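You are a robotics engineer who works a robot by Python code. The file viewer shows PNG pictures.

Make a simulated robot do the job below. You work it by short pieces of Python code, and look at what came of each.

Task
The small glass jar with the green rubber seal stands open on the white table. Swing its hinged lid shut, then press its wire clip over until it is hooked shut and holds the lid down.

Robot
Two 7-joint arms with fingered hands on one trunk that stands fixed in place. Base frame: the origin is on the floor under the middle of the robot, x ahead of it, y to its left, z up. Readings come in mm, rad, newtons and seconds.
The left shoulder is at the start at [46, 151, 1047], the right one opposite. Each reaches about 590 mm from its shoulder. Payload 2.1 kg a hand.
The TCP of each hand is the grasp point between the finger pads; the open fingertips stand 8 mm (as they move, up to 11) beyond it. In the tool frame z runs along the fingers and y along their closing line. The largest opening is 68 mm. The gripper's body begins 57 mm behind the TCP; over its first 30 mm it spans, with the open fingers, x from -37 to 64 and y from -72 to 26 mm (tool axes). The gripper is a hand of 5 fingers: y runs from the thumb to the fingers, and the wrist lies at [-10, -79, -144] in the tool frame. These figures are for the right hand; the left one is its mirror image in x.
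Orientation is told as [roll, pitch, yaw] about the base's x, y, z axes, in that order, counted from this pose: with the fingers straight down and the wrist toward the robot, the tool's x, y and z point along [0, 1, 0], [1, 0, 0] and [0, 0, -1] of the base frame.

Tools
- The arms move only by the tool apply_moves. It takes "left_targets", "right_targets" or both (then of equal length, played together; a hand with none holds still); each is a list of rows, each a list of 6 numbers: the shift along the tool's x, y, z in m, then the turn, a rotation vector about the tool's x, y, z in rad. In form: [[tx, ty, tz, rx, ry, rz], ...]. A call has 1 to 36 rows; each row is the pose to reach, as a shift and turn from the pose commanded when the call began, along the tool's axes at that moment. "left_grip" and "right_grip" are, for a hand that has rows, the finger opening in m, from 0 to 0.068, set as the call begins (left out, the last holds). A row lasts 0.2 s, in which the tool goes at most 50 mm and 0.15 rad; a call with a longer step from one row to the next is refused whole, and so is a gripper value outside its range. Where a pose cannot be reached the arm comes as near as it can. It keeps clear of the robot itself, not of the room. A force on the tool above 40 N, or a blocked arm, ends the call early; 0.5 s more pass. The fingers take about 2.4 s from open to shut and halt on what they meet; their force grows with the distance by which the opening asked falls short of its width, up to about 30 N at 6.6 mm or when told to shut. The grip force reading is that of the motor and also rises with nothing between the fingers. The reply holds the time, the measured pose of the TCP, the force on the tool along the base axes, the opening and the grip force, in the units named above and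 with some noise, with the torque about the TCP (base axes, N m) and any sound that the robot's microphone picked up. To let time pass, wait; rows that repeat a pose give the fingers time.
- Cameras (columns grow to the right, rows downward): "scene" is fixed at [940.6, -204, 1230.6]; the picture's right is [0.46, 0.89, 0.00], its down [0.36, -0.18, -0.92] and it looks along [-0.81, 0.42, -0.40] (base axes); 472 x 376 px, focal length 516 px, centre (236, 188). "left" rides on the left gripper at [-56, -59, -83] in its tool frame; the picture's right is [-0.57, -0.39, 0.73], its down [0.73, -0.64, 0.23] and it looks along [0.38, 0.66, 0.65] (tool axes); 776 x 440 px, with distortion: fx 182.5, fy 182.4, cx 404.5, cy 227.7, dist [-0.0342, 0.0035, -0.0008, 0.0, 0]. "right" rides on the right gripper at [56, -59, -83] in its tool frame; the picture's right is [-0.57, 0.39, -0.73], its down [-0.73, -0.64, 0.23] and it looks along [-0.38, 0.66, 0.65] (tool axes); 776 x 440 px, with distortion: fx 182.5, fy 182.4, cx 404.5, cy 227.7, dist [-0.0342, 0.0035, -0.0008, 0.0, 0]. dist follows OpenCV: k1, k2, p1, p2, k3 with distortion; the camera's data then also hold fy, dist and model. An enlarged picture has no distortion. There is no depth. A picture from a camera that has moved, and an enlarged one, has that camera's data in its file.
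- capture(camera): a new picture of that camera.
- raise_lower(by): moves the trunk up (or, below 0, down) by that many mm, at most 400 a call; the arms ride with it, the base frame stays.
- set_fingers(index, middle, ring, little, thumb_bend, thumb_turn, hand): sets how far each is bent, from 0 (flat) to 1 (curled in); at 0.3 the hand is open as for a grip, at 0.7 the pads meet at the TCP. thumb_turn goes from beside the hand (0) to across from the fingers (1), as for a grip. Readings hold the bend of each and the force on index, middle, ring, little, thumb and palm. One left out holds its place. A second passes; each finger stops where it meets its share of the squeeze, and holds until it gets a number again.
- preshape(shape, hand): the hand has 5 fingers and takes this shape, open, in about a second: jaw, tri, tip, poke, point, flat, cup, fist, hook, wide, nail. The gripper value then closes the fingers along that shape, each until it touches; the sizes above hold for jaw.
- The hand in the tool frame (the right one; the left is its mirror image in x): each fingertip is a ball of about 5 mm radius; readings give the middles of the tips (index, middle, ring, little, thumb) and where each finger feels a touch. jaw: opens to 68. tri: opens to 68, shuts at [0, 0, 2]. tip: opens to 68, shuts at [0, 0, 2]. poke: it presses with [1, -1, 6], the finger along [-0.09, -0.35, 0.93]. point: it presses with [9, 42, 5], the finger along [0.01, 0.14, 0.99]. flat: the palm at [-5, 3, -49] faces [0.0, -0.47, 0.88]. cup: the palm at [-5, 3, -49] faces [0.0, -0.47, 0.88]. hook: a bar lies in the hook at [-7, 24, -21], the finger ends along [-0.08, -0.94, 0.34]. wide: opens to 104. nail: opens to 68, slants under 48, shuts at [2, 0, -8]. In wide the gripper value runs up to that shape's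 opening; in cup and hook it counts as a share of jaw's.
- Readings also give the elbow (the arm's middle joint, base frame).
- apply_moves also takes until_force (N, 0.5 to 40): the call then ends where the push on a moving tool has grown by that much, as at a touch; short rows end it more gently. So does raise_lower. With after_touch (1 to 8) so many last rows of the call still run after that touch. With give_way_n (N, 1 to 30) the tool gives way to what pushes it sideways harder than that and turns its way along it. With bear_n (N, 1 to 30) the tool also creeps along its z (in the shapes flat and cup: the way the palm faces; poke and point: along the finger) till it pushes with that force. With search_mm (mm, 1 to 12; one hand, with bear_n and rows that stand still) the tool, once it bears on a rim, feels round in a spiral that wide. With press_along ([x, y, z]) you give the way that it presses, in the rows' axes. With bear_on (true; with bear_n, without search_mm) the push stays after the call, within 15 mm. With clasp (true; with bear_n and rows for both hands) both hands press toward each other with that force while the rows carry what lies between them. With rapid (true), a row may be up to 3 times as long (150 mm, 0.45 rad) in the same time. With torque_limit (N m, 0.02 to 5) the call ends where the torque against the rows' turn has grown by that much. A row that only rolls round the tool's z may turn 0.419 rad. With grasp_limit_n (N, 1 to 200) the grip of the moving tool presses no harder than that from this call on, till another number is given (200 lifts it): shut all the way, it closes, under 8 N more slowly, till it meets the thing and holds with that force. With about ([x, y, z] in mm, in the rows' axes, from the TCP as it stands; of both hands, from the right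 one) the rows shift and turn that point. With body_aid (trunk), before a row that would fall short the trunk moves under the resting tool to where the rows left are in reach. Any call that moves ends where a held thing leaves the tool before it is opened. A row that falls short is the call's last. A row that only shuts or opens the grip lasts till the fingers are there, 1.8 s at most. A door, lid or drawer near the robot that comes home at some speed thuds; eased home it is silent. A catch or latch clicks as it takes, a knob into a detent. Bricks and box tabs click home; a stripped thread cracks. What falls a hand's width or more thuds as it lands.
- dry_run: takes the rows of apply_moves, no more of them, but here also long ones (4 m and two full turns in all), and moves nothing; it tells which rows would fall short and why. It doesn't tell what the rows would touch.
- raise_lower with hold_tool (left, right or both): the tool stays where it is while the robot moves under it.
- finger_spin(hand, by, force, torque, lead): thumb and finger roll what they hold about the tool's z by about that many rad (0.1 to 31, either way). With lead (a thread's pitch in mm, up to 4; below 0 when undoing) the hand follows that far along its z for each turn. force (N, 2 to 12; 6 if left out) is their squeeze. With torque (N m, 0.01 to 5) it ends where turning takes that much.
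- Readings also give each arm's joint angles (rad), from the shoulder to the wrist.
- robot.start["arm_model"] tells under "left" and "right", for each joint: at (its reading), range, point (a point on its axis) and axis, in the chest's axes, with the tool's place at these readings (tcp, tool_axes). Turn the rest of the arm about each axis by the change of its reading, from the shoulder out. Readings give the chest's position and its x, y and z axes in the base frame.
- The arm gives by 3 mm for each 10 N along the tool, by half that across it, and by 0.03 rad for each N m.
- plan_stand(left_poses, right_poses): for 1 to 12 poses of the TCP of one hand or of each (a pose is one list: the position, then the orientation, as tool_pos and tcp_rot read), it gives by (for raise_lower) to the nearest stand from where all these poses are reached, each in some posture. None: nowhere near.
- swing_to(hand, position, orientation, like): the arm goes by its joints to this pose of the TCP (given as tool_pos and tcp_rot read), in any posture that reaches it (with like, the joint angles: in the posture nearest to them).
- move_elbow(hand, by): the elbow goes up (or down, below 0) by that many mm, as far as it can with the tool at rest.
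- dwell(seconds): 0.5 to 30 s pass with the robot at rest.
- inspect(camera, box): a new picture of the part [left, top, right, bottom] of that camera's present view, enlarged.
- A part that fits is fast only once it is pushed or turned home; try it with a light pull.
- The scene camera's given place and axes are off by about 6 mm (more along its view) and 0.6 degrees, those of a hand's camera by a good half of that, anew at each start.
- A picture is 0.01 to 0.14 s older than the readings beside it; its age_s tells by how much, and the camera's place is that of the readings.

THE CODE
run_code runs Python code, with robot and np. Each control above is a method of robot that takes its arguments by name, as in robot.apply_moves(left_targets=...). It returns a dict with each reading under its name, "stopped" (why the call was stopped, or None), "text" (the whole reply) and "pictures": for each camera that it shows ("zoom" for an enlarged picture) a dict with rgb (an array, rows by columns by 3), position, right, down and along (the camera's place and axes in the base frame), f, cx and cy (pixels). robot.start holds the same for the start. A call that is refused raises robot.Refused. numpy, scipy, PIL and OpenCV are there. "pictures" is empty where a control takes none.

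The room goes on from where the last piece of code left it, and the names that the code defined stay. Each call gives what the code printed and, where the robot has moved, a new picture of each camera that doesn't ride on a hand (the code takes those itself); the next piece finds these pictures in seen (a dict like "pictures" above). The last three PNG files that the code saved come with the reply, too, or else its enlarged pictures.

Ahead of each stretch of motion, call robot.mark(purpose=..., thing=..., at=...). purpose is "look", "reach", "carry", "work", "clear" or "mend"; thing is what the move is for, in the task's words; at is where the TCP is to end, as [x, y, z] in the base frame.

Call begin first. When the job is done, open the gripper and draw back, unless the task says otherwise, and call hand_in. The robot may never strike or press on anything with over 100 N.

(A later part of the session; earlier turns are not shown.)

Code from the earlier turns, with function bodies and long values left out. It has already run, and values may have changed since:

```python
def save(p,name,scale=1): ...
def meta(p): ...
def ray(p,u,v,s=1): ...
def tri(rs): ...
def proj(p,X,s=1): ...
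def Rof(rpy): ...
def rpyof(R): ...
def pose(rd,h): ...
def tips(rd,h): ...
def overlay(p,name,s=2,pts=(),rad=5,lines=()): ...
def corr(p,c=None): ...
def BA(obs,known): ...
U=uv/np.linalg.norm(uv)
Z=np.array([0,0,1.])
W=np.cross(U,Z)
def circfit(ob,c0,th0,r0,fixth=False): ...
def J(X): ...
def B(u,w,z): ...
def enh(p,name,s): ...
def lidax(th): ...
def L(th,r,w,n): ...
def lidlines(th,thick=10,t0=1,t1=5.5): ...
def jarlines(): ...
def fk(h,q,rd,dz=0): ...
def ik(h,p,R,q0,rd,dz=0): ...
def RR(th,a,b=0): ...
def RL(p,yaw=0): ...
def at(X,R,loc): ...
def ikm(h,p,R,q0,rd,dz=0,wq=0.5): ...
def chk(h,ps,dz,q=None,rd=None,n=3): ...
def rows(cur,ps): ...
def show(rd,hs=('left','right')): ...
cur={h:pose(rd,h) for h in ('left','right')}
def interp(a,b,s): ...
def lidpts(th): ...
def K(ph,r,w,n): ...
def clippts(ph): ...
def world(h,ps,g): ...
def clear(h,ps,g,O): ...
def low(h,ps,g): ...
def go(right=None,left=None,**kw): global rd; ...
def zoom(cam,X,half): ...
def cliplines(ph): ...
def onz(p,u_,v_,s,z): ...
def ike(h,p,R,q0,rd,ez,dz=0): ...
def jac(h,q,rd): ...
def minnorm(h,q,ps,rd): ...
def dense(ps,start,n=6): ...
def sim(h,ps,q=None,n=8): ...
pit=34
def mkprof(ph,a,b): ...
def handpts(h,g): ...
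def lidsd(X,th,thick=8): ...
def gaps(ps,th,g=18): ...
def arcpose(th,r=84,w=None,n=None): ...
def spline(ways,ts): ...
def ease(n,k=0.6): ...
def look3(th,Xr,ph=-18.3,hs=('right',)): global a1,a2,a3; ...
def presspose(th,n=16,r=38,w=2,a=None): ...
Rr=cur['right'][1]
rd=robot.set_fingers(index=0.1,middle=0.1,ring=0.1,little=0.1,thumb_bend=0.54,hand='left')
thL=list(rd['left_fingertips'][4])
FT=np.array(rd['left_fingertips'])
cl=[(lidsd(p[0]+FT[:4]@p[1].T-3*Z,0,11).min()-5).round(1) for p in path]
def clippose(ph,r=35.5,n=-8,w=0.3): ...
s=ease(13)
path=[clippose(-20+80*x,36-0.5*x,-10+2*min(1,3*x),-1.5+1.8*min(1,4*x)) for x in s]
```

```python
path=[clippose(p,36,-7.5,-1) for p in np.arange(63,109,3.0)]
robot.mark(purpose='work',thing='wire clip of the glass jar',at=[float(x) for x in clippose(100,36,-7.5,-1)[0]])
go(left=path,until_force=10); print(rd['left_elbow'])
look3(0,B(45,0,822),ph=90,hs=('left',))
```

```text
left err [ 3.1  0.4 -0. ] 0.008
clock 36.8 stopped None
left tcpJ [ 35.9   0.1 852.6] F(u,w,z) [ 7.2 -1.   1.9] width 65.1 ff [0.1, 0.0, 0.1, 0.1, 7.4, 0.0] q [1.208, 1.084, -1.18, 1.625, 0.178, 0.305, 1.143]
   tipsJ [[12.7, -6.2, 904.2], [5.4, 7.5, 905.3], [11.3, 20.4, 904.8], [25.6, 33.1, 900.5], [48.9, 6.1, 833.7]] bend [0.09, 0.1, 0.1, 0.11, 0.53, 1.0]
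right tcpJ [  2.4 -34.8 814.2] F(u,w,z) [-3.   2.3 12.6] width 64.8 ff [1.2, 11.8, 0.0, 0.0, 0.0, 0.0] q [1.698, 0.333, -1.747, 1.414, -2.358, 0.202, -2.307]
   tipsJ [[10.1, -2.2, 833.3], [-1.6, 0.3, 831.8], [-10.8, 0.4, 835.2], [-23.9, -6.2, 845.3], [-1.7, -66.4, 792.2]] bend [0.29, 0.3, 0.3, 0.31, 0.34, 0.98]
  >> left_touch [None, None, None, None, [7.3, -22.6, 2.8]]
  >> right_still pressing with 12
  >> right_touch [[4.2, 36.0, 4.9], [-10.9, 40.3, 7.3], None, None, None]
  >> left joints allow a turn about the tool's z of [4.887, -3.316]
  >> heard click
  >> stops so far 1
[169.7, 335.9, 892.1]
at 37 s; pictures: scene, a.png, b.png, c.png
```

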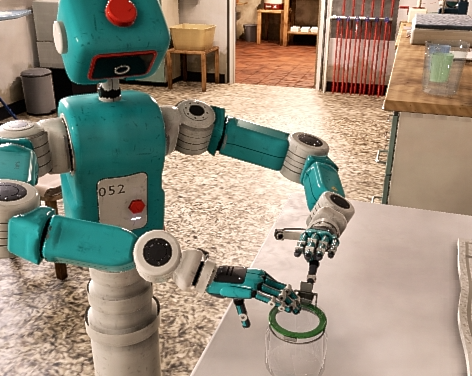

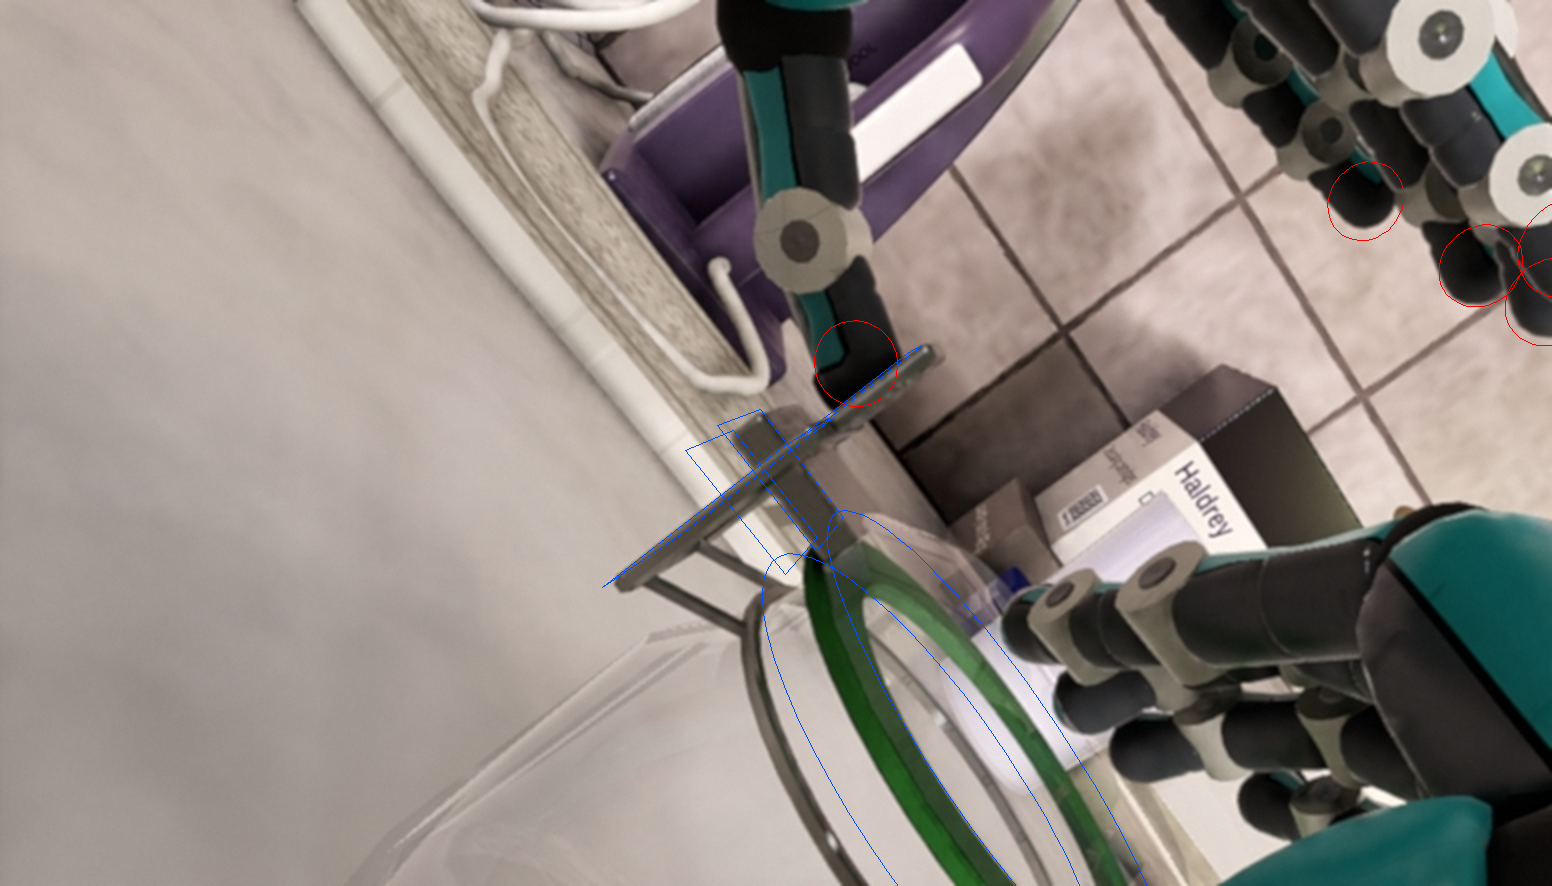

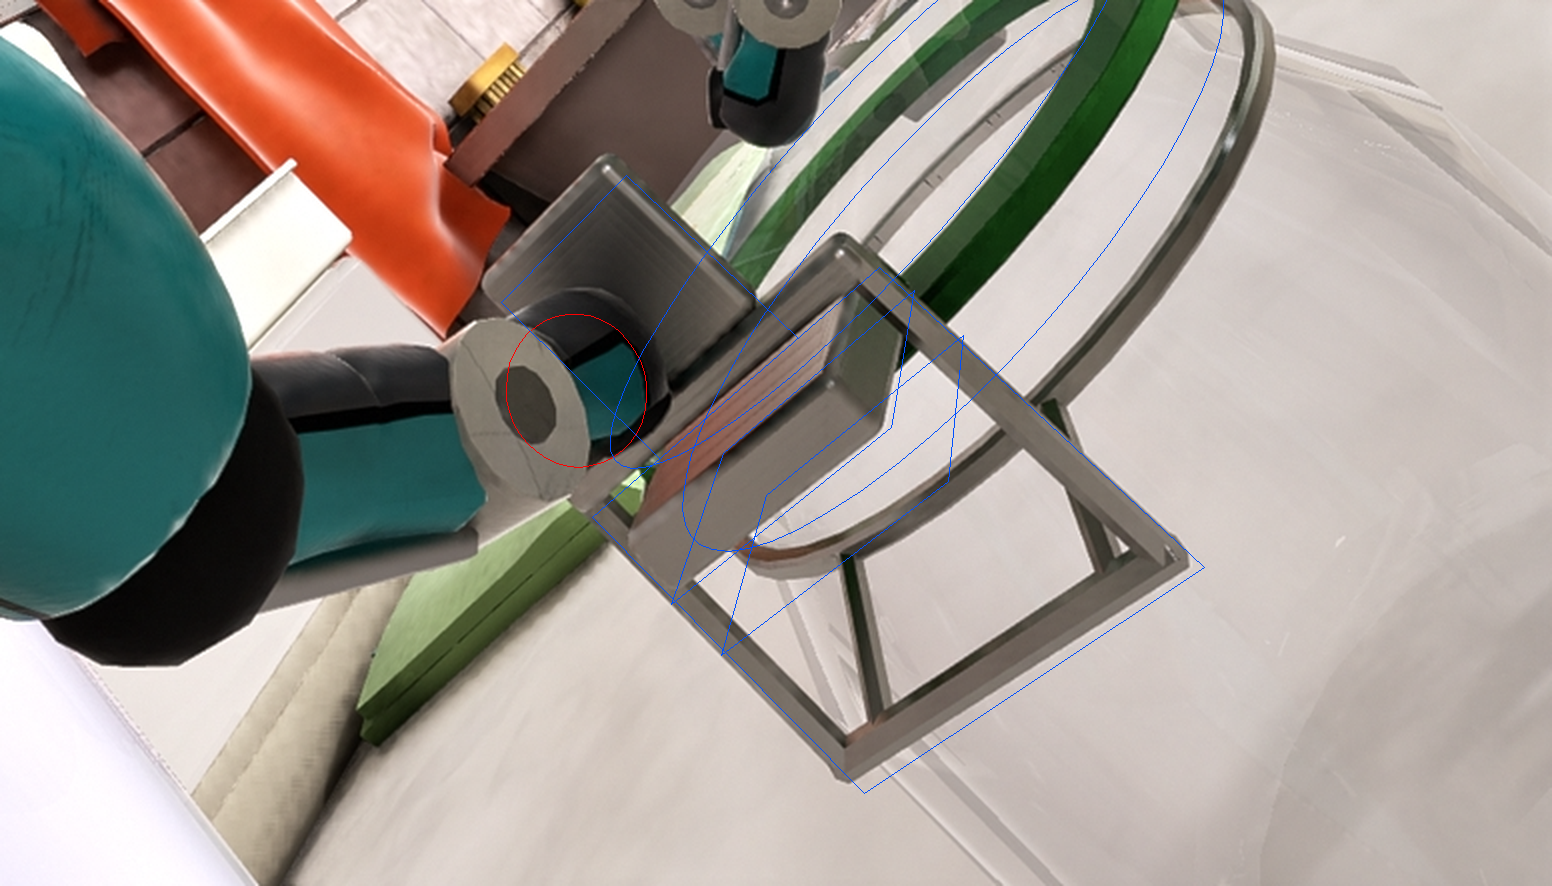

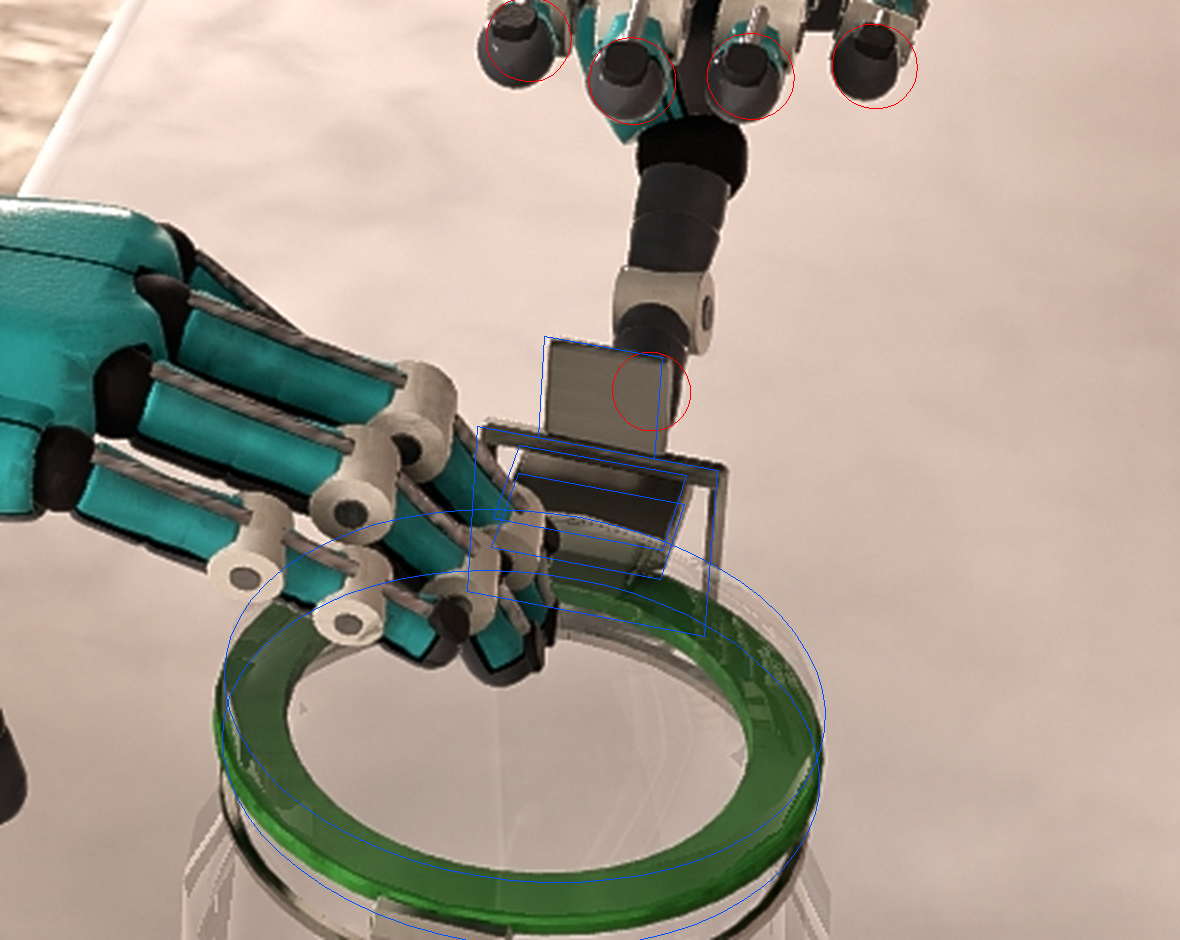

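```python
p0,Rl=cur['left']; tgt=(p0+U*55+Z*15,Rl)
robot.mark(purpose='clear',thing='wire clip of the glass jar',at=[float(x) for x in tgt[0]])
path=spline([cur['left'],(p0+U*16,Rl),tgt],[0,4,9])
go(left=path); print(rd['left_elbow'])
a1=zoom('right',B(42,0,818),45); a2=zoom('left',B(45,0,820),45); a3=zoom('scene',B(30,0,820),35)
overlay(corr(a1),'a.png',2,lines=cliplines(90)); save(a2,'b.png',2); save(a3,'c.png',2.5)
```

```text
left err [ 0.6  0.8 -0. ] 0.006
clock 38.9 stopped None
left tcpJ [ 88.5   0.5 867.6] F(u,w,z) [-0.2 -0.4  0.6] width 60.6 ff [0.1, 0.0, 0.0, 0.0, 0.1, 0.0] q [1.108, 1.323, -1.094, 1.778, 0.258, 0.389, 1.126]
   tipsJ [[65.5, -6.0, 919.3], [58.1, 7.7, 920.4], [64.1, 20.6, 920.0], [78.3, 33.3, 915.6], [99.3, 6.9, 852.2]] bend [0.09, 0.1, 0.1, 0.11, 0.52, 1.0]
right tcpJ [  2.3 -35.  814.2] F(u,w,z) [-2.5  2.8 12.7] width 64.8 ff [0.6, 11.5, 0.0, 0.0, 0.0, 0.0] q [1.7, 0.333, -1.744, 1.419, -2.36, 0.208, -2.307]
   tipsJ [[10.1, -2.4, 833.3], [-0.6, -0.4, 832.3], [-10.8, 0.2, 835.2], [-23.9, -6.5, 845.3], [-1.8, -66.6, 792.2]] bend [0.3, 0.3, 0.3, 0.31, 0.34, 0.98]
  >> right_still pressing with 12
  >> right_touch [[4.6, 35.4, 5.2], [-7.9, 38.5, 7.2], None, None, None]
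  >> left joints allow a turn about the tool's z of [5.061, -3.142]
  >> stops so far 1
[126.3, 355.3, 911.3]
at 39 s; pictures: scene, a.png, b.png, c.png
```

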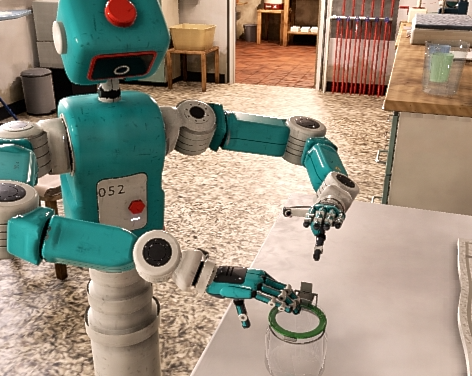

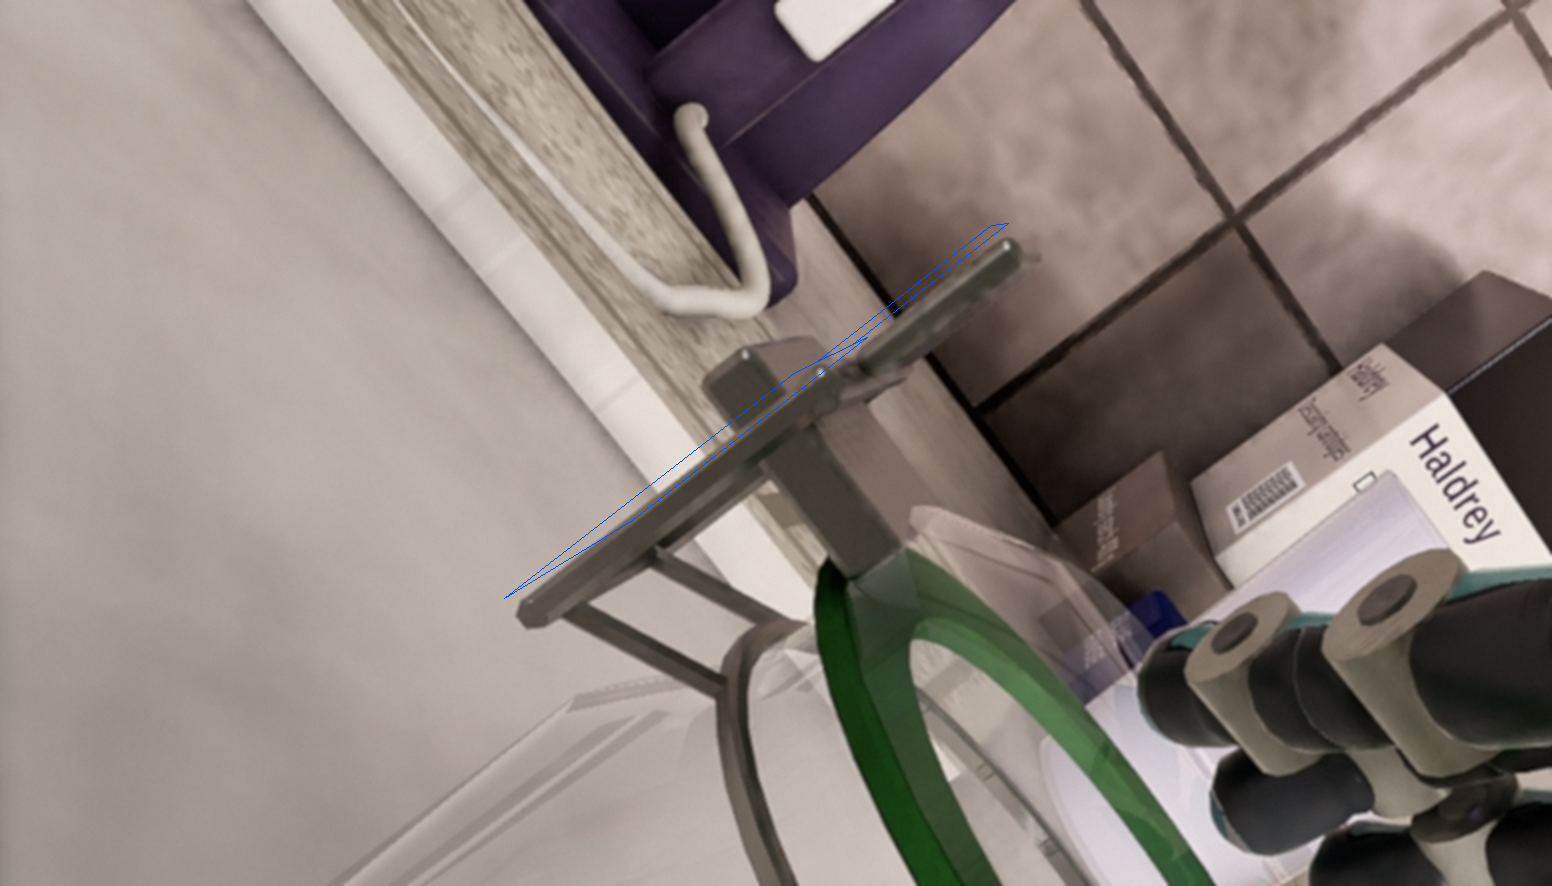

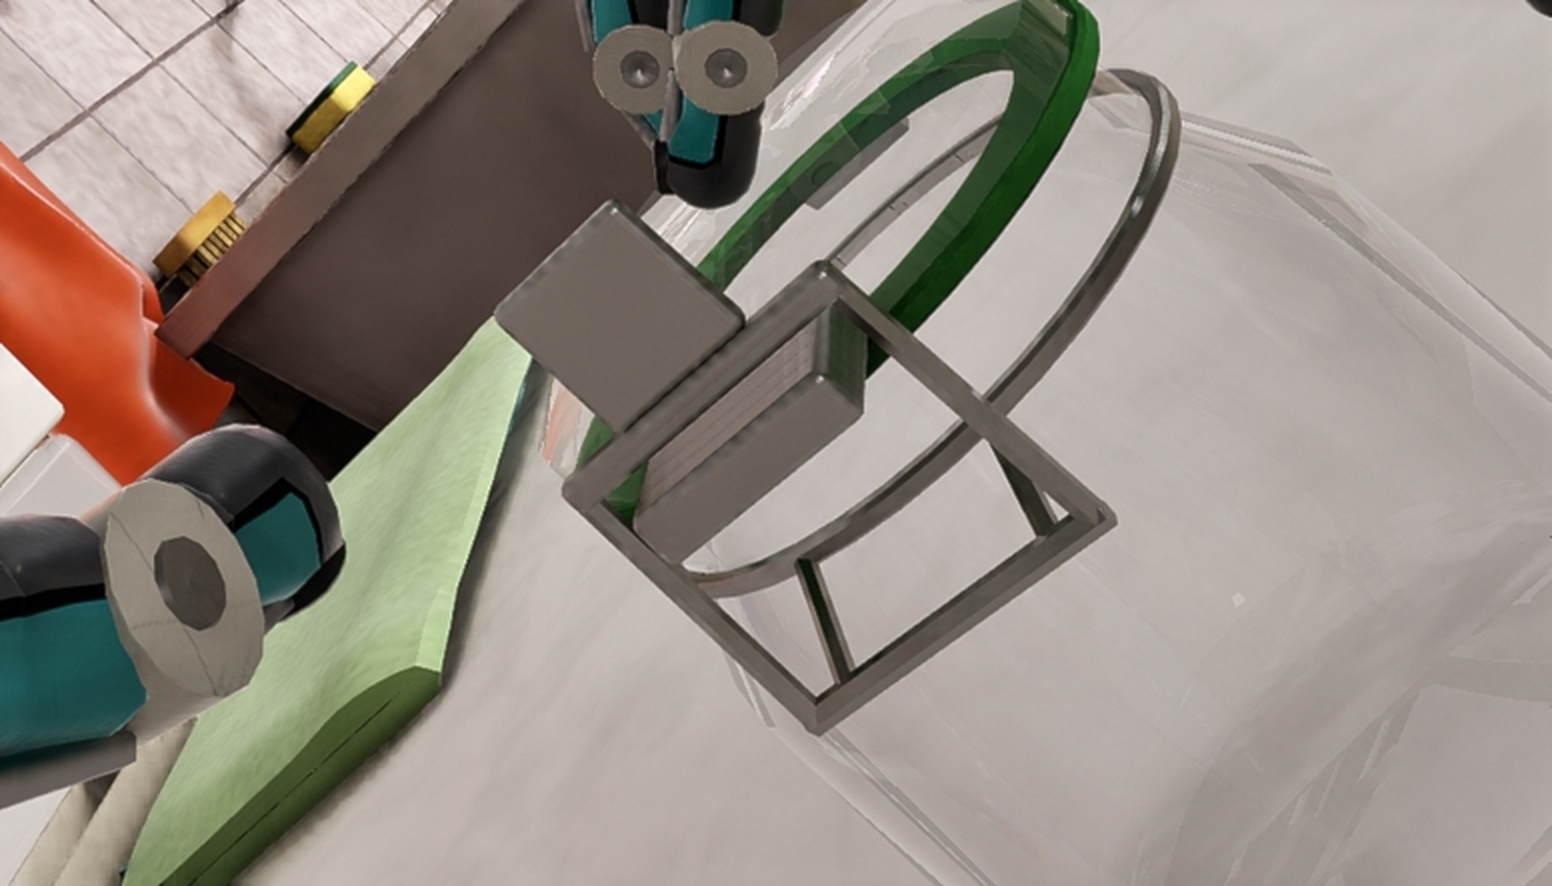

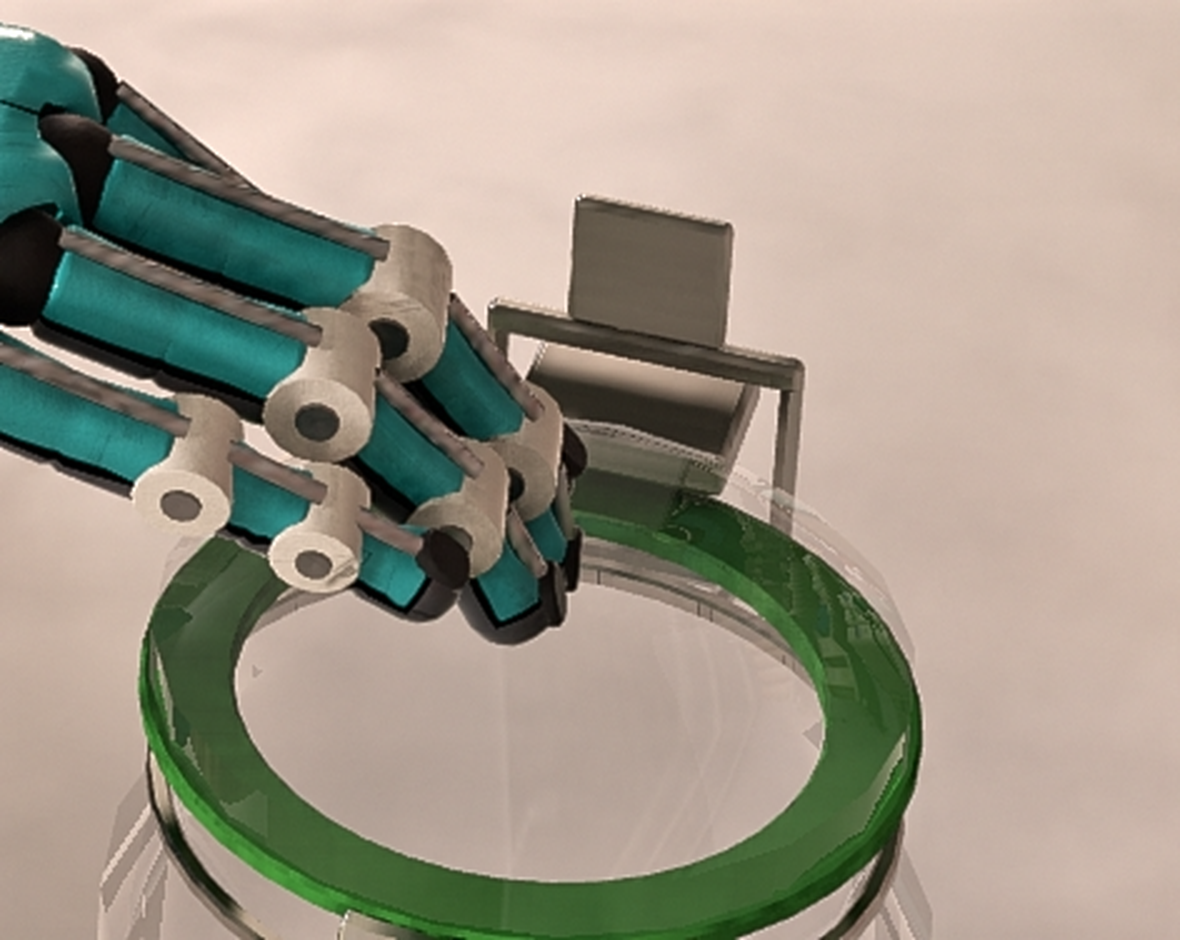

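```python
p0,Rr=cur['right']; tr_=(p0+Z*85-W*55,Rr)
pr=spline([cur['right'],(p0+Z*14,Rr),tr_],[0,4,11])
p1,Rl=cur['left']; tl_=(p1+U*30+Z*35,Rl)
pl=[interp(cur['left'],tl_,s) for s in ease(11)]
sim('left',[tl_]); sim('right',[tr_])
dr=robot.dry_run(right_targets=rows(cur['right'],pr),left_targets=rows(cur['left'],pl))['text']; print(dr)
if dr.startswith('every'):
    robot.mark(purpose='clear',thing='hinged lid of the glass jar',at=[float(x) for x in tr_[0]])
    go(right=pr,left=pl,left_grip=0.068,right_grip=0.068)
    a1=zoom('right',B(20,0,800),55); a2=zoom('left',B(25,0,800),55); a3=zoom('scene',B(10,0,805),42)
    overlay(corr(a1),'a.png',2,lines=cliplines(90)); save(a2,'b.png',2); overlay(corr(a3),'c.png',2.5,lines=cliplines(90)+jarlines()[1:])
```

```text
left min elbow z 913.0 max dq 0.02
    [ 1.21  1.46 -1.12  1.83  0.19  0.44  1.31] elbJ [454. -97. 932.] wrJ [281.   9. 917.]
right min elbow z 938.0 max dq 0.06
    [ 2.02  0.57 -1.8   1.78 -2.13  0.32 -2.3 ] elbJ [ -83. -428.  993.] wrJ [ -30. -233.  973.]
every row is in reach
left fingertips at the last pose, as now bent (base frame): [[423.0, 175.0, 954.0], [437.0, 180.0, 956.0], [442.0, 193.0, 955.0], [441.0, 213.0, 951.0], [408.0, 208.0, 888.0]]
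right fingertips at the last pose, as now bent (base frame): [[446.0, 81.0, 913.0], [456.0, 75.0, 912.0], [464.0, 67.0, 915.0], [468.0, 54.0, 925.0], [410.0, 27.0, 873.0]]
right err [ 2.4  1.5 -0.8] 0.016
left err [-0.7  0.4  0.8] 0.006
clock 42.1 stopped None
left tcpJ [117.2   0.1 903.4] F(u,w,z) [0.1 0.5 0.2] width 63.4 ff [0.0, 0.0, 0.0, 0.0, 0.0, 0.1] q [1.197, 1.48, -1.101, 1.857, 0.202, 0.429, 1.3]
   tipsJ [[93.9, -4.4, 933.5], [92.5, 7.6, 934.3], [95.5, 18.4, 935.3], [106.7, 29.1, 941.6], [137.3, -0.0, 871.6]] bend [0.3, 0.29, 0.3, 0.3, 0.34, 0.97]
right tcpJ [  4.8 -89.4 895.5] F(u,w,z) [-0.1 -0.4  0.6] width 64.9 ff [0.0, 0.0, 0.0, 0.0, 0.0, 0.0] q [2.014, 0.576, -1.785, 1.806, -2.14, 0.344, -2.278]
   tipsJ [[12.4, -56.6, 914.1], [1.7, -53.8, 913.9], [-8.5, -53.9, 915.8], [-21.7, -60.4, 925.9], [0.8, -121.4, 874.0]] bend [0.31, 0.3, 0.3, 0.31, 0.34, 0.98]
  >> left joints allow a turn about the tool's z of [5.236, -0.349]
  >> right joints allow a turn about the tool's z of [3.142, 0.0]
  >> stops so far 1
at 42 s; pictures: scene, a.png, b.png, c.png
```

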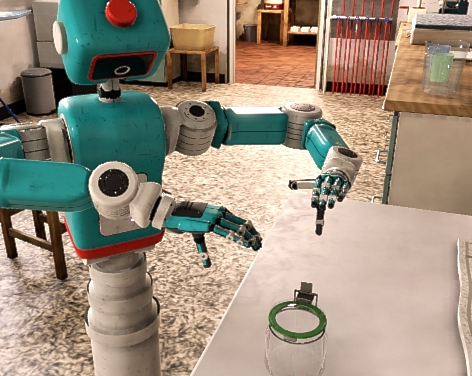

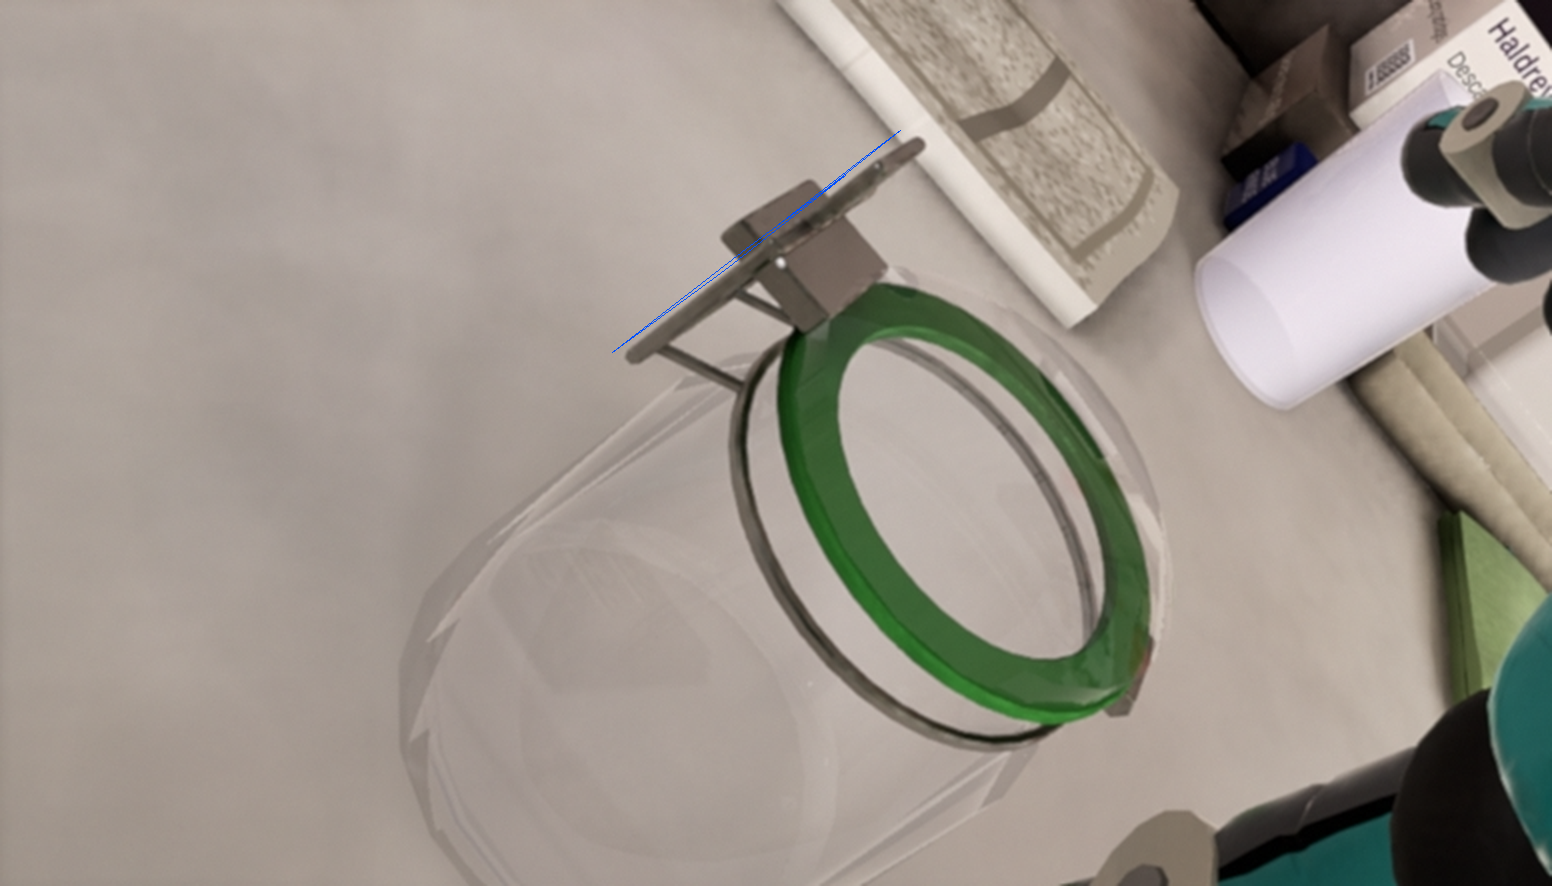

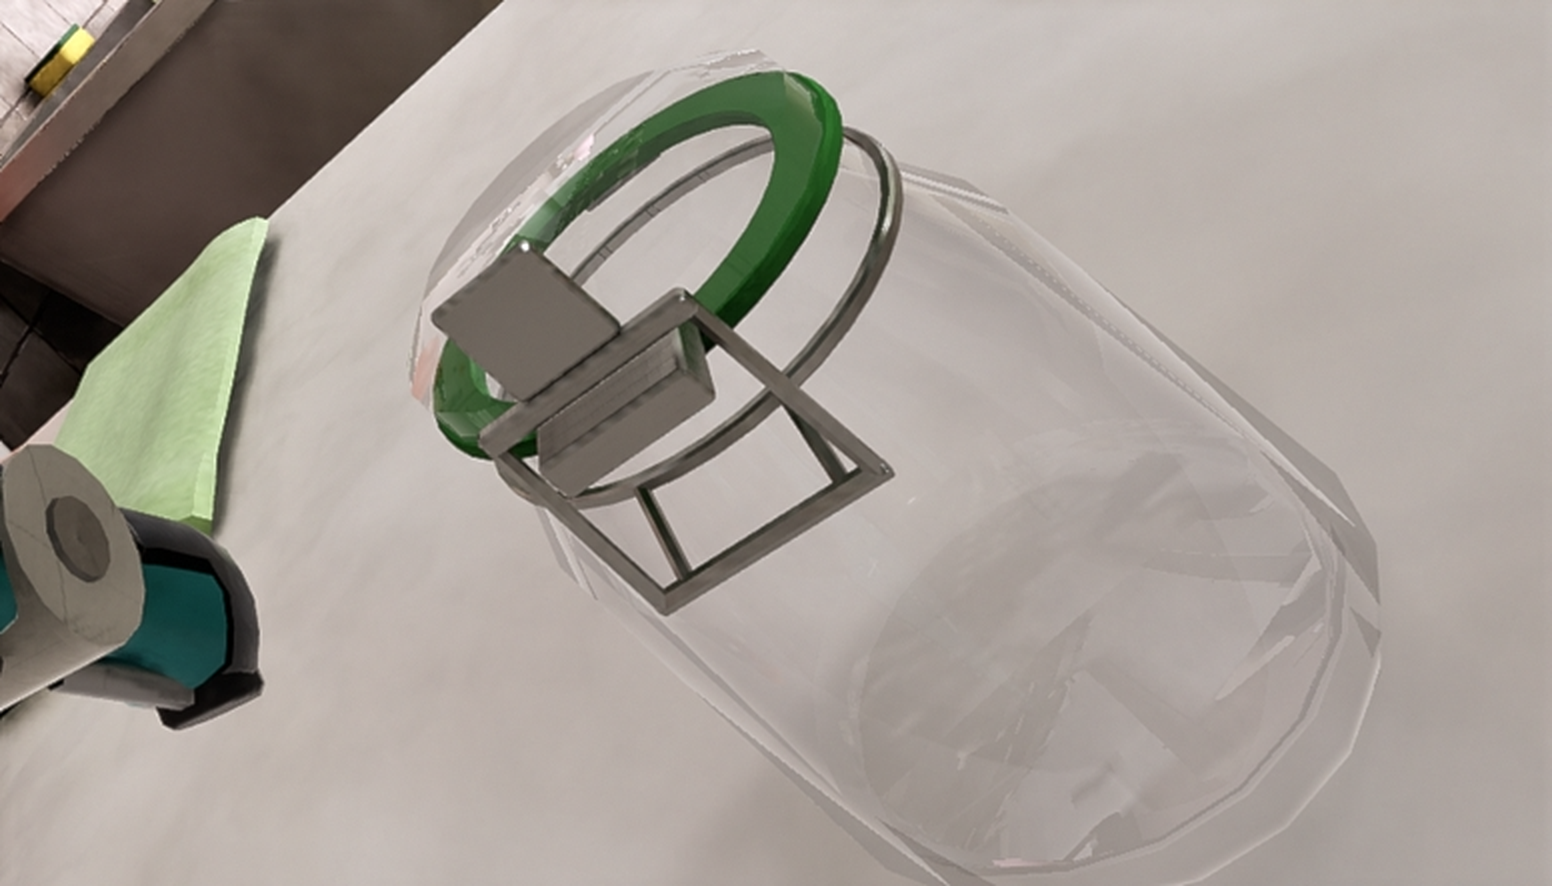

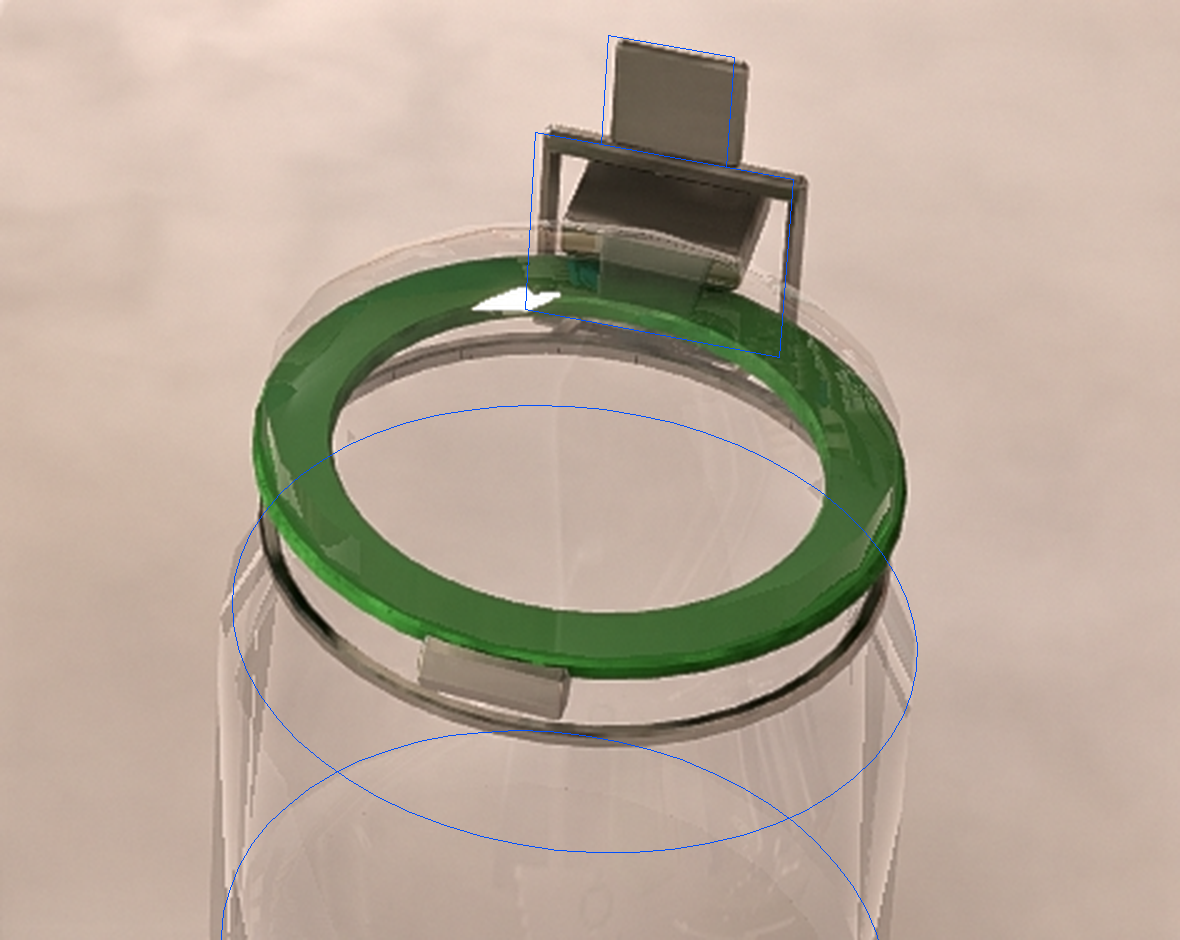

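Request:
hand_in()

```text
Handed in.
```

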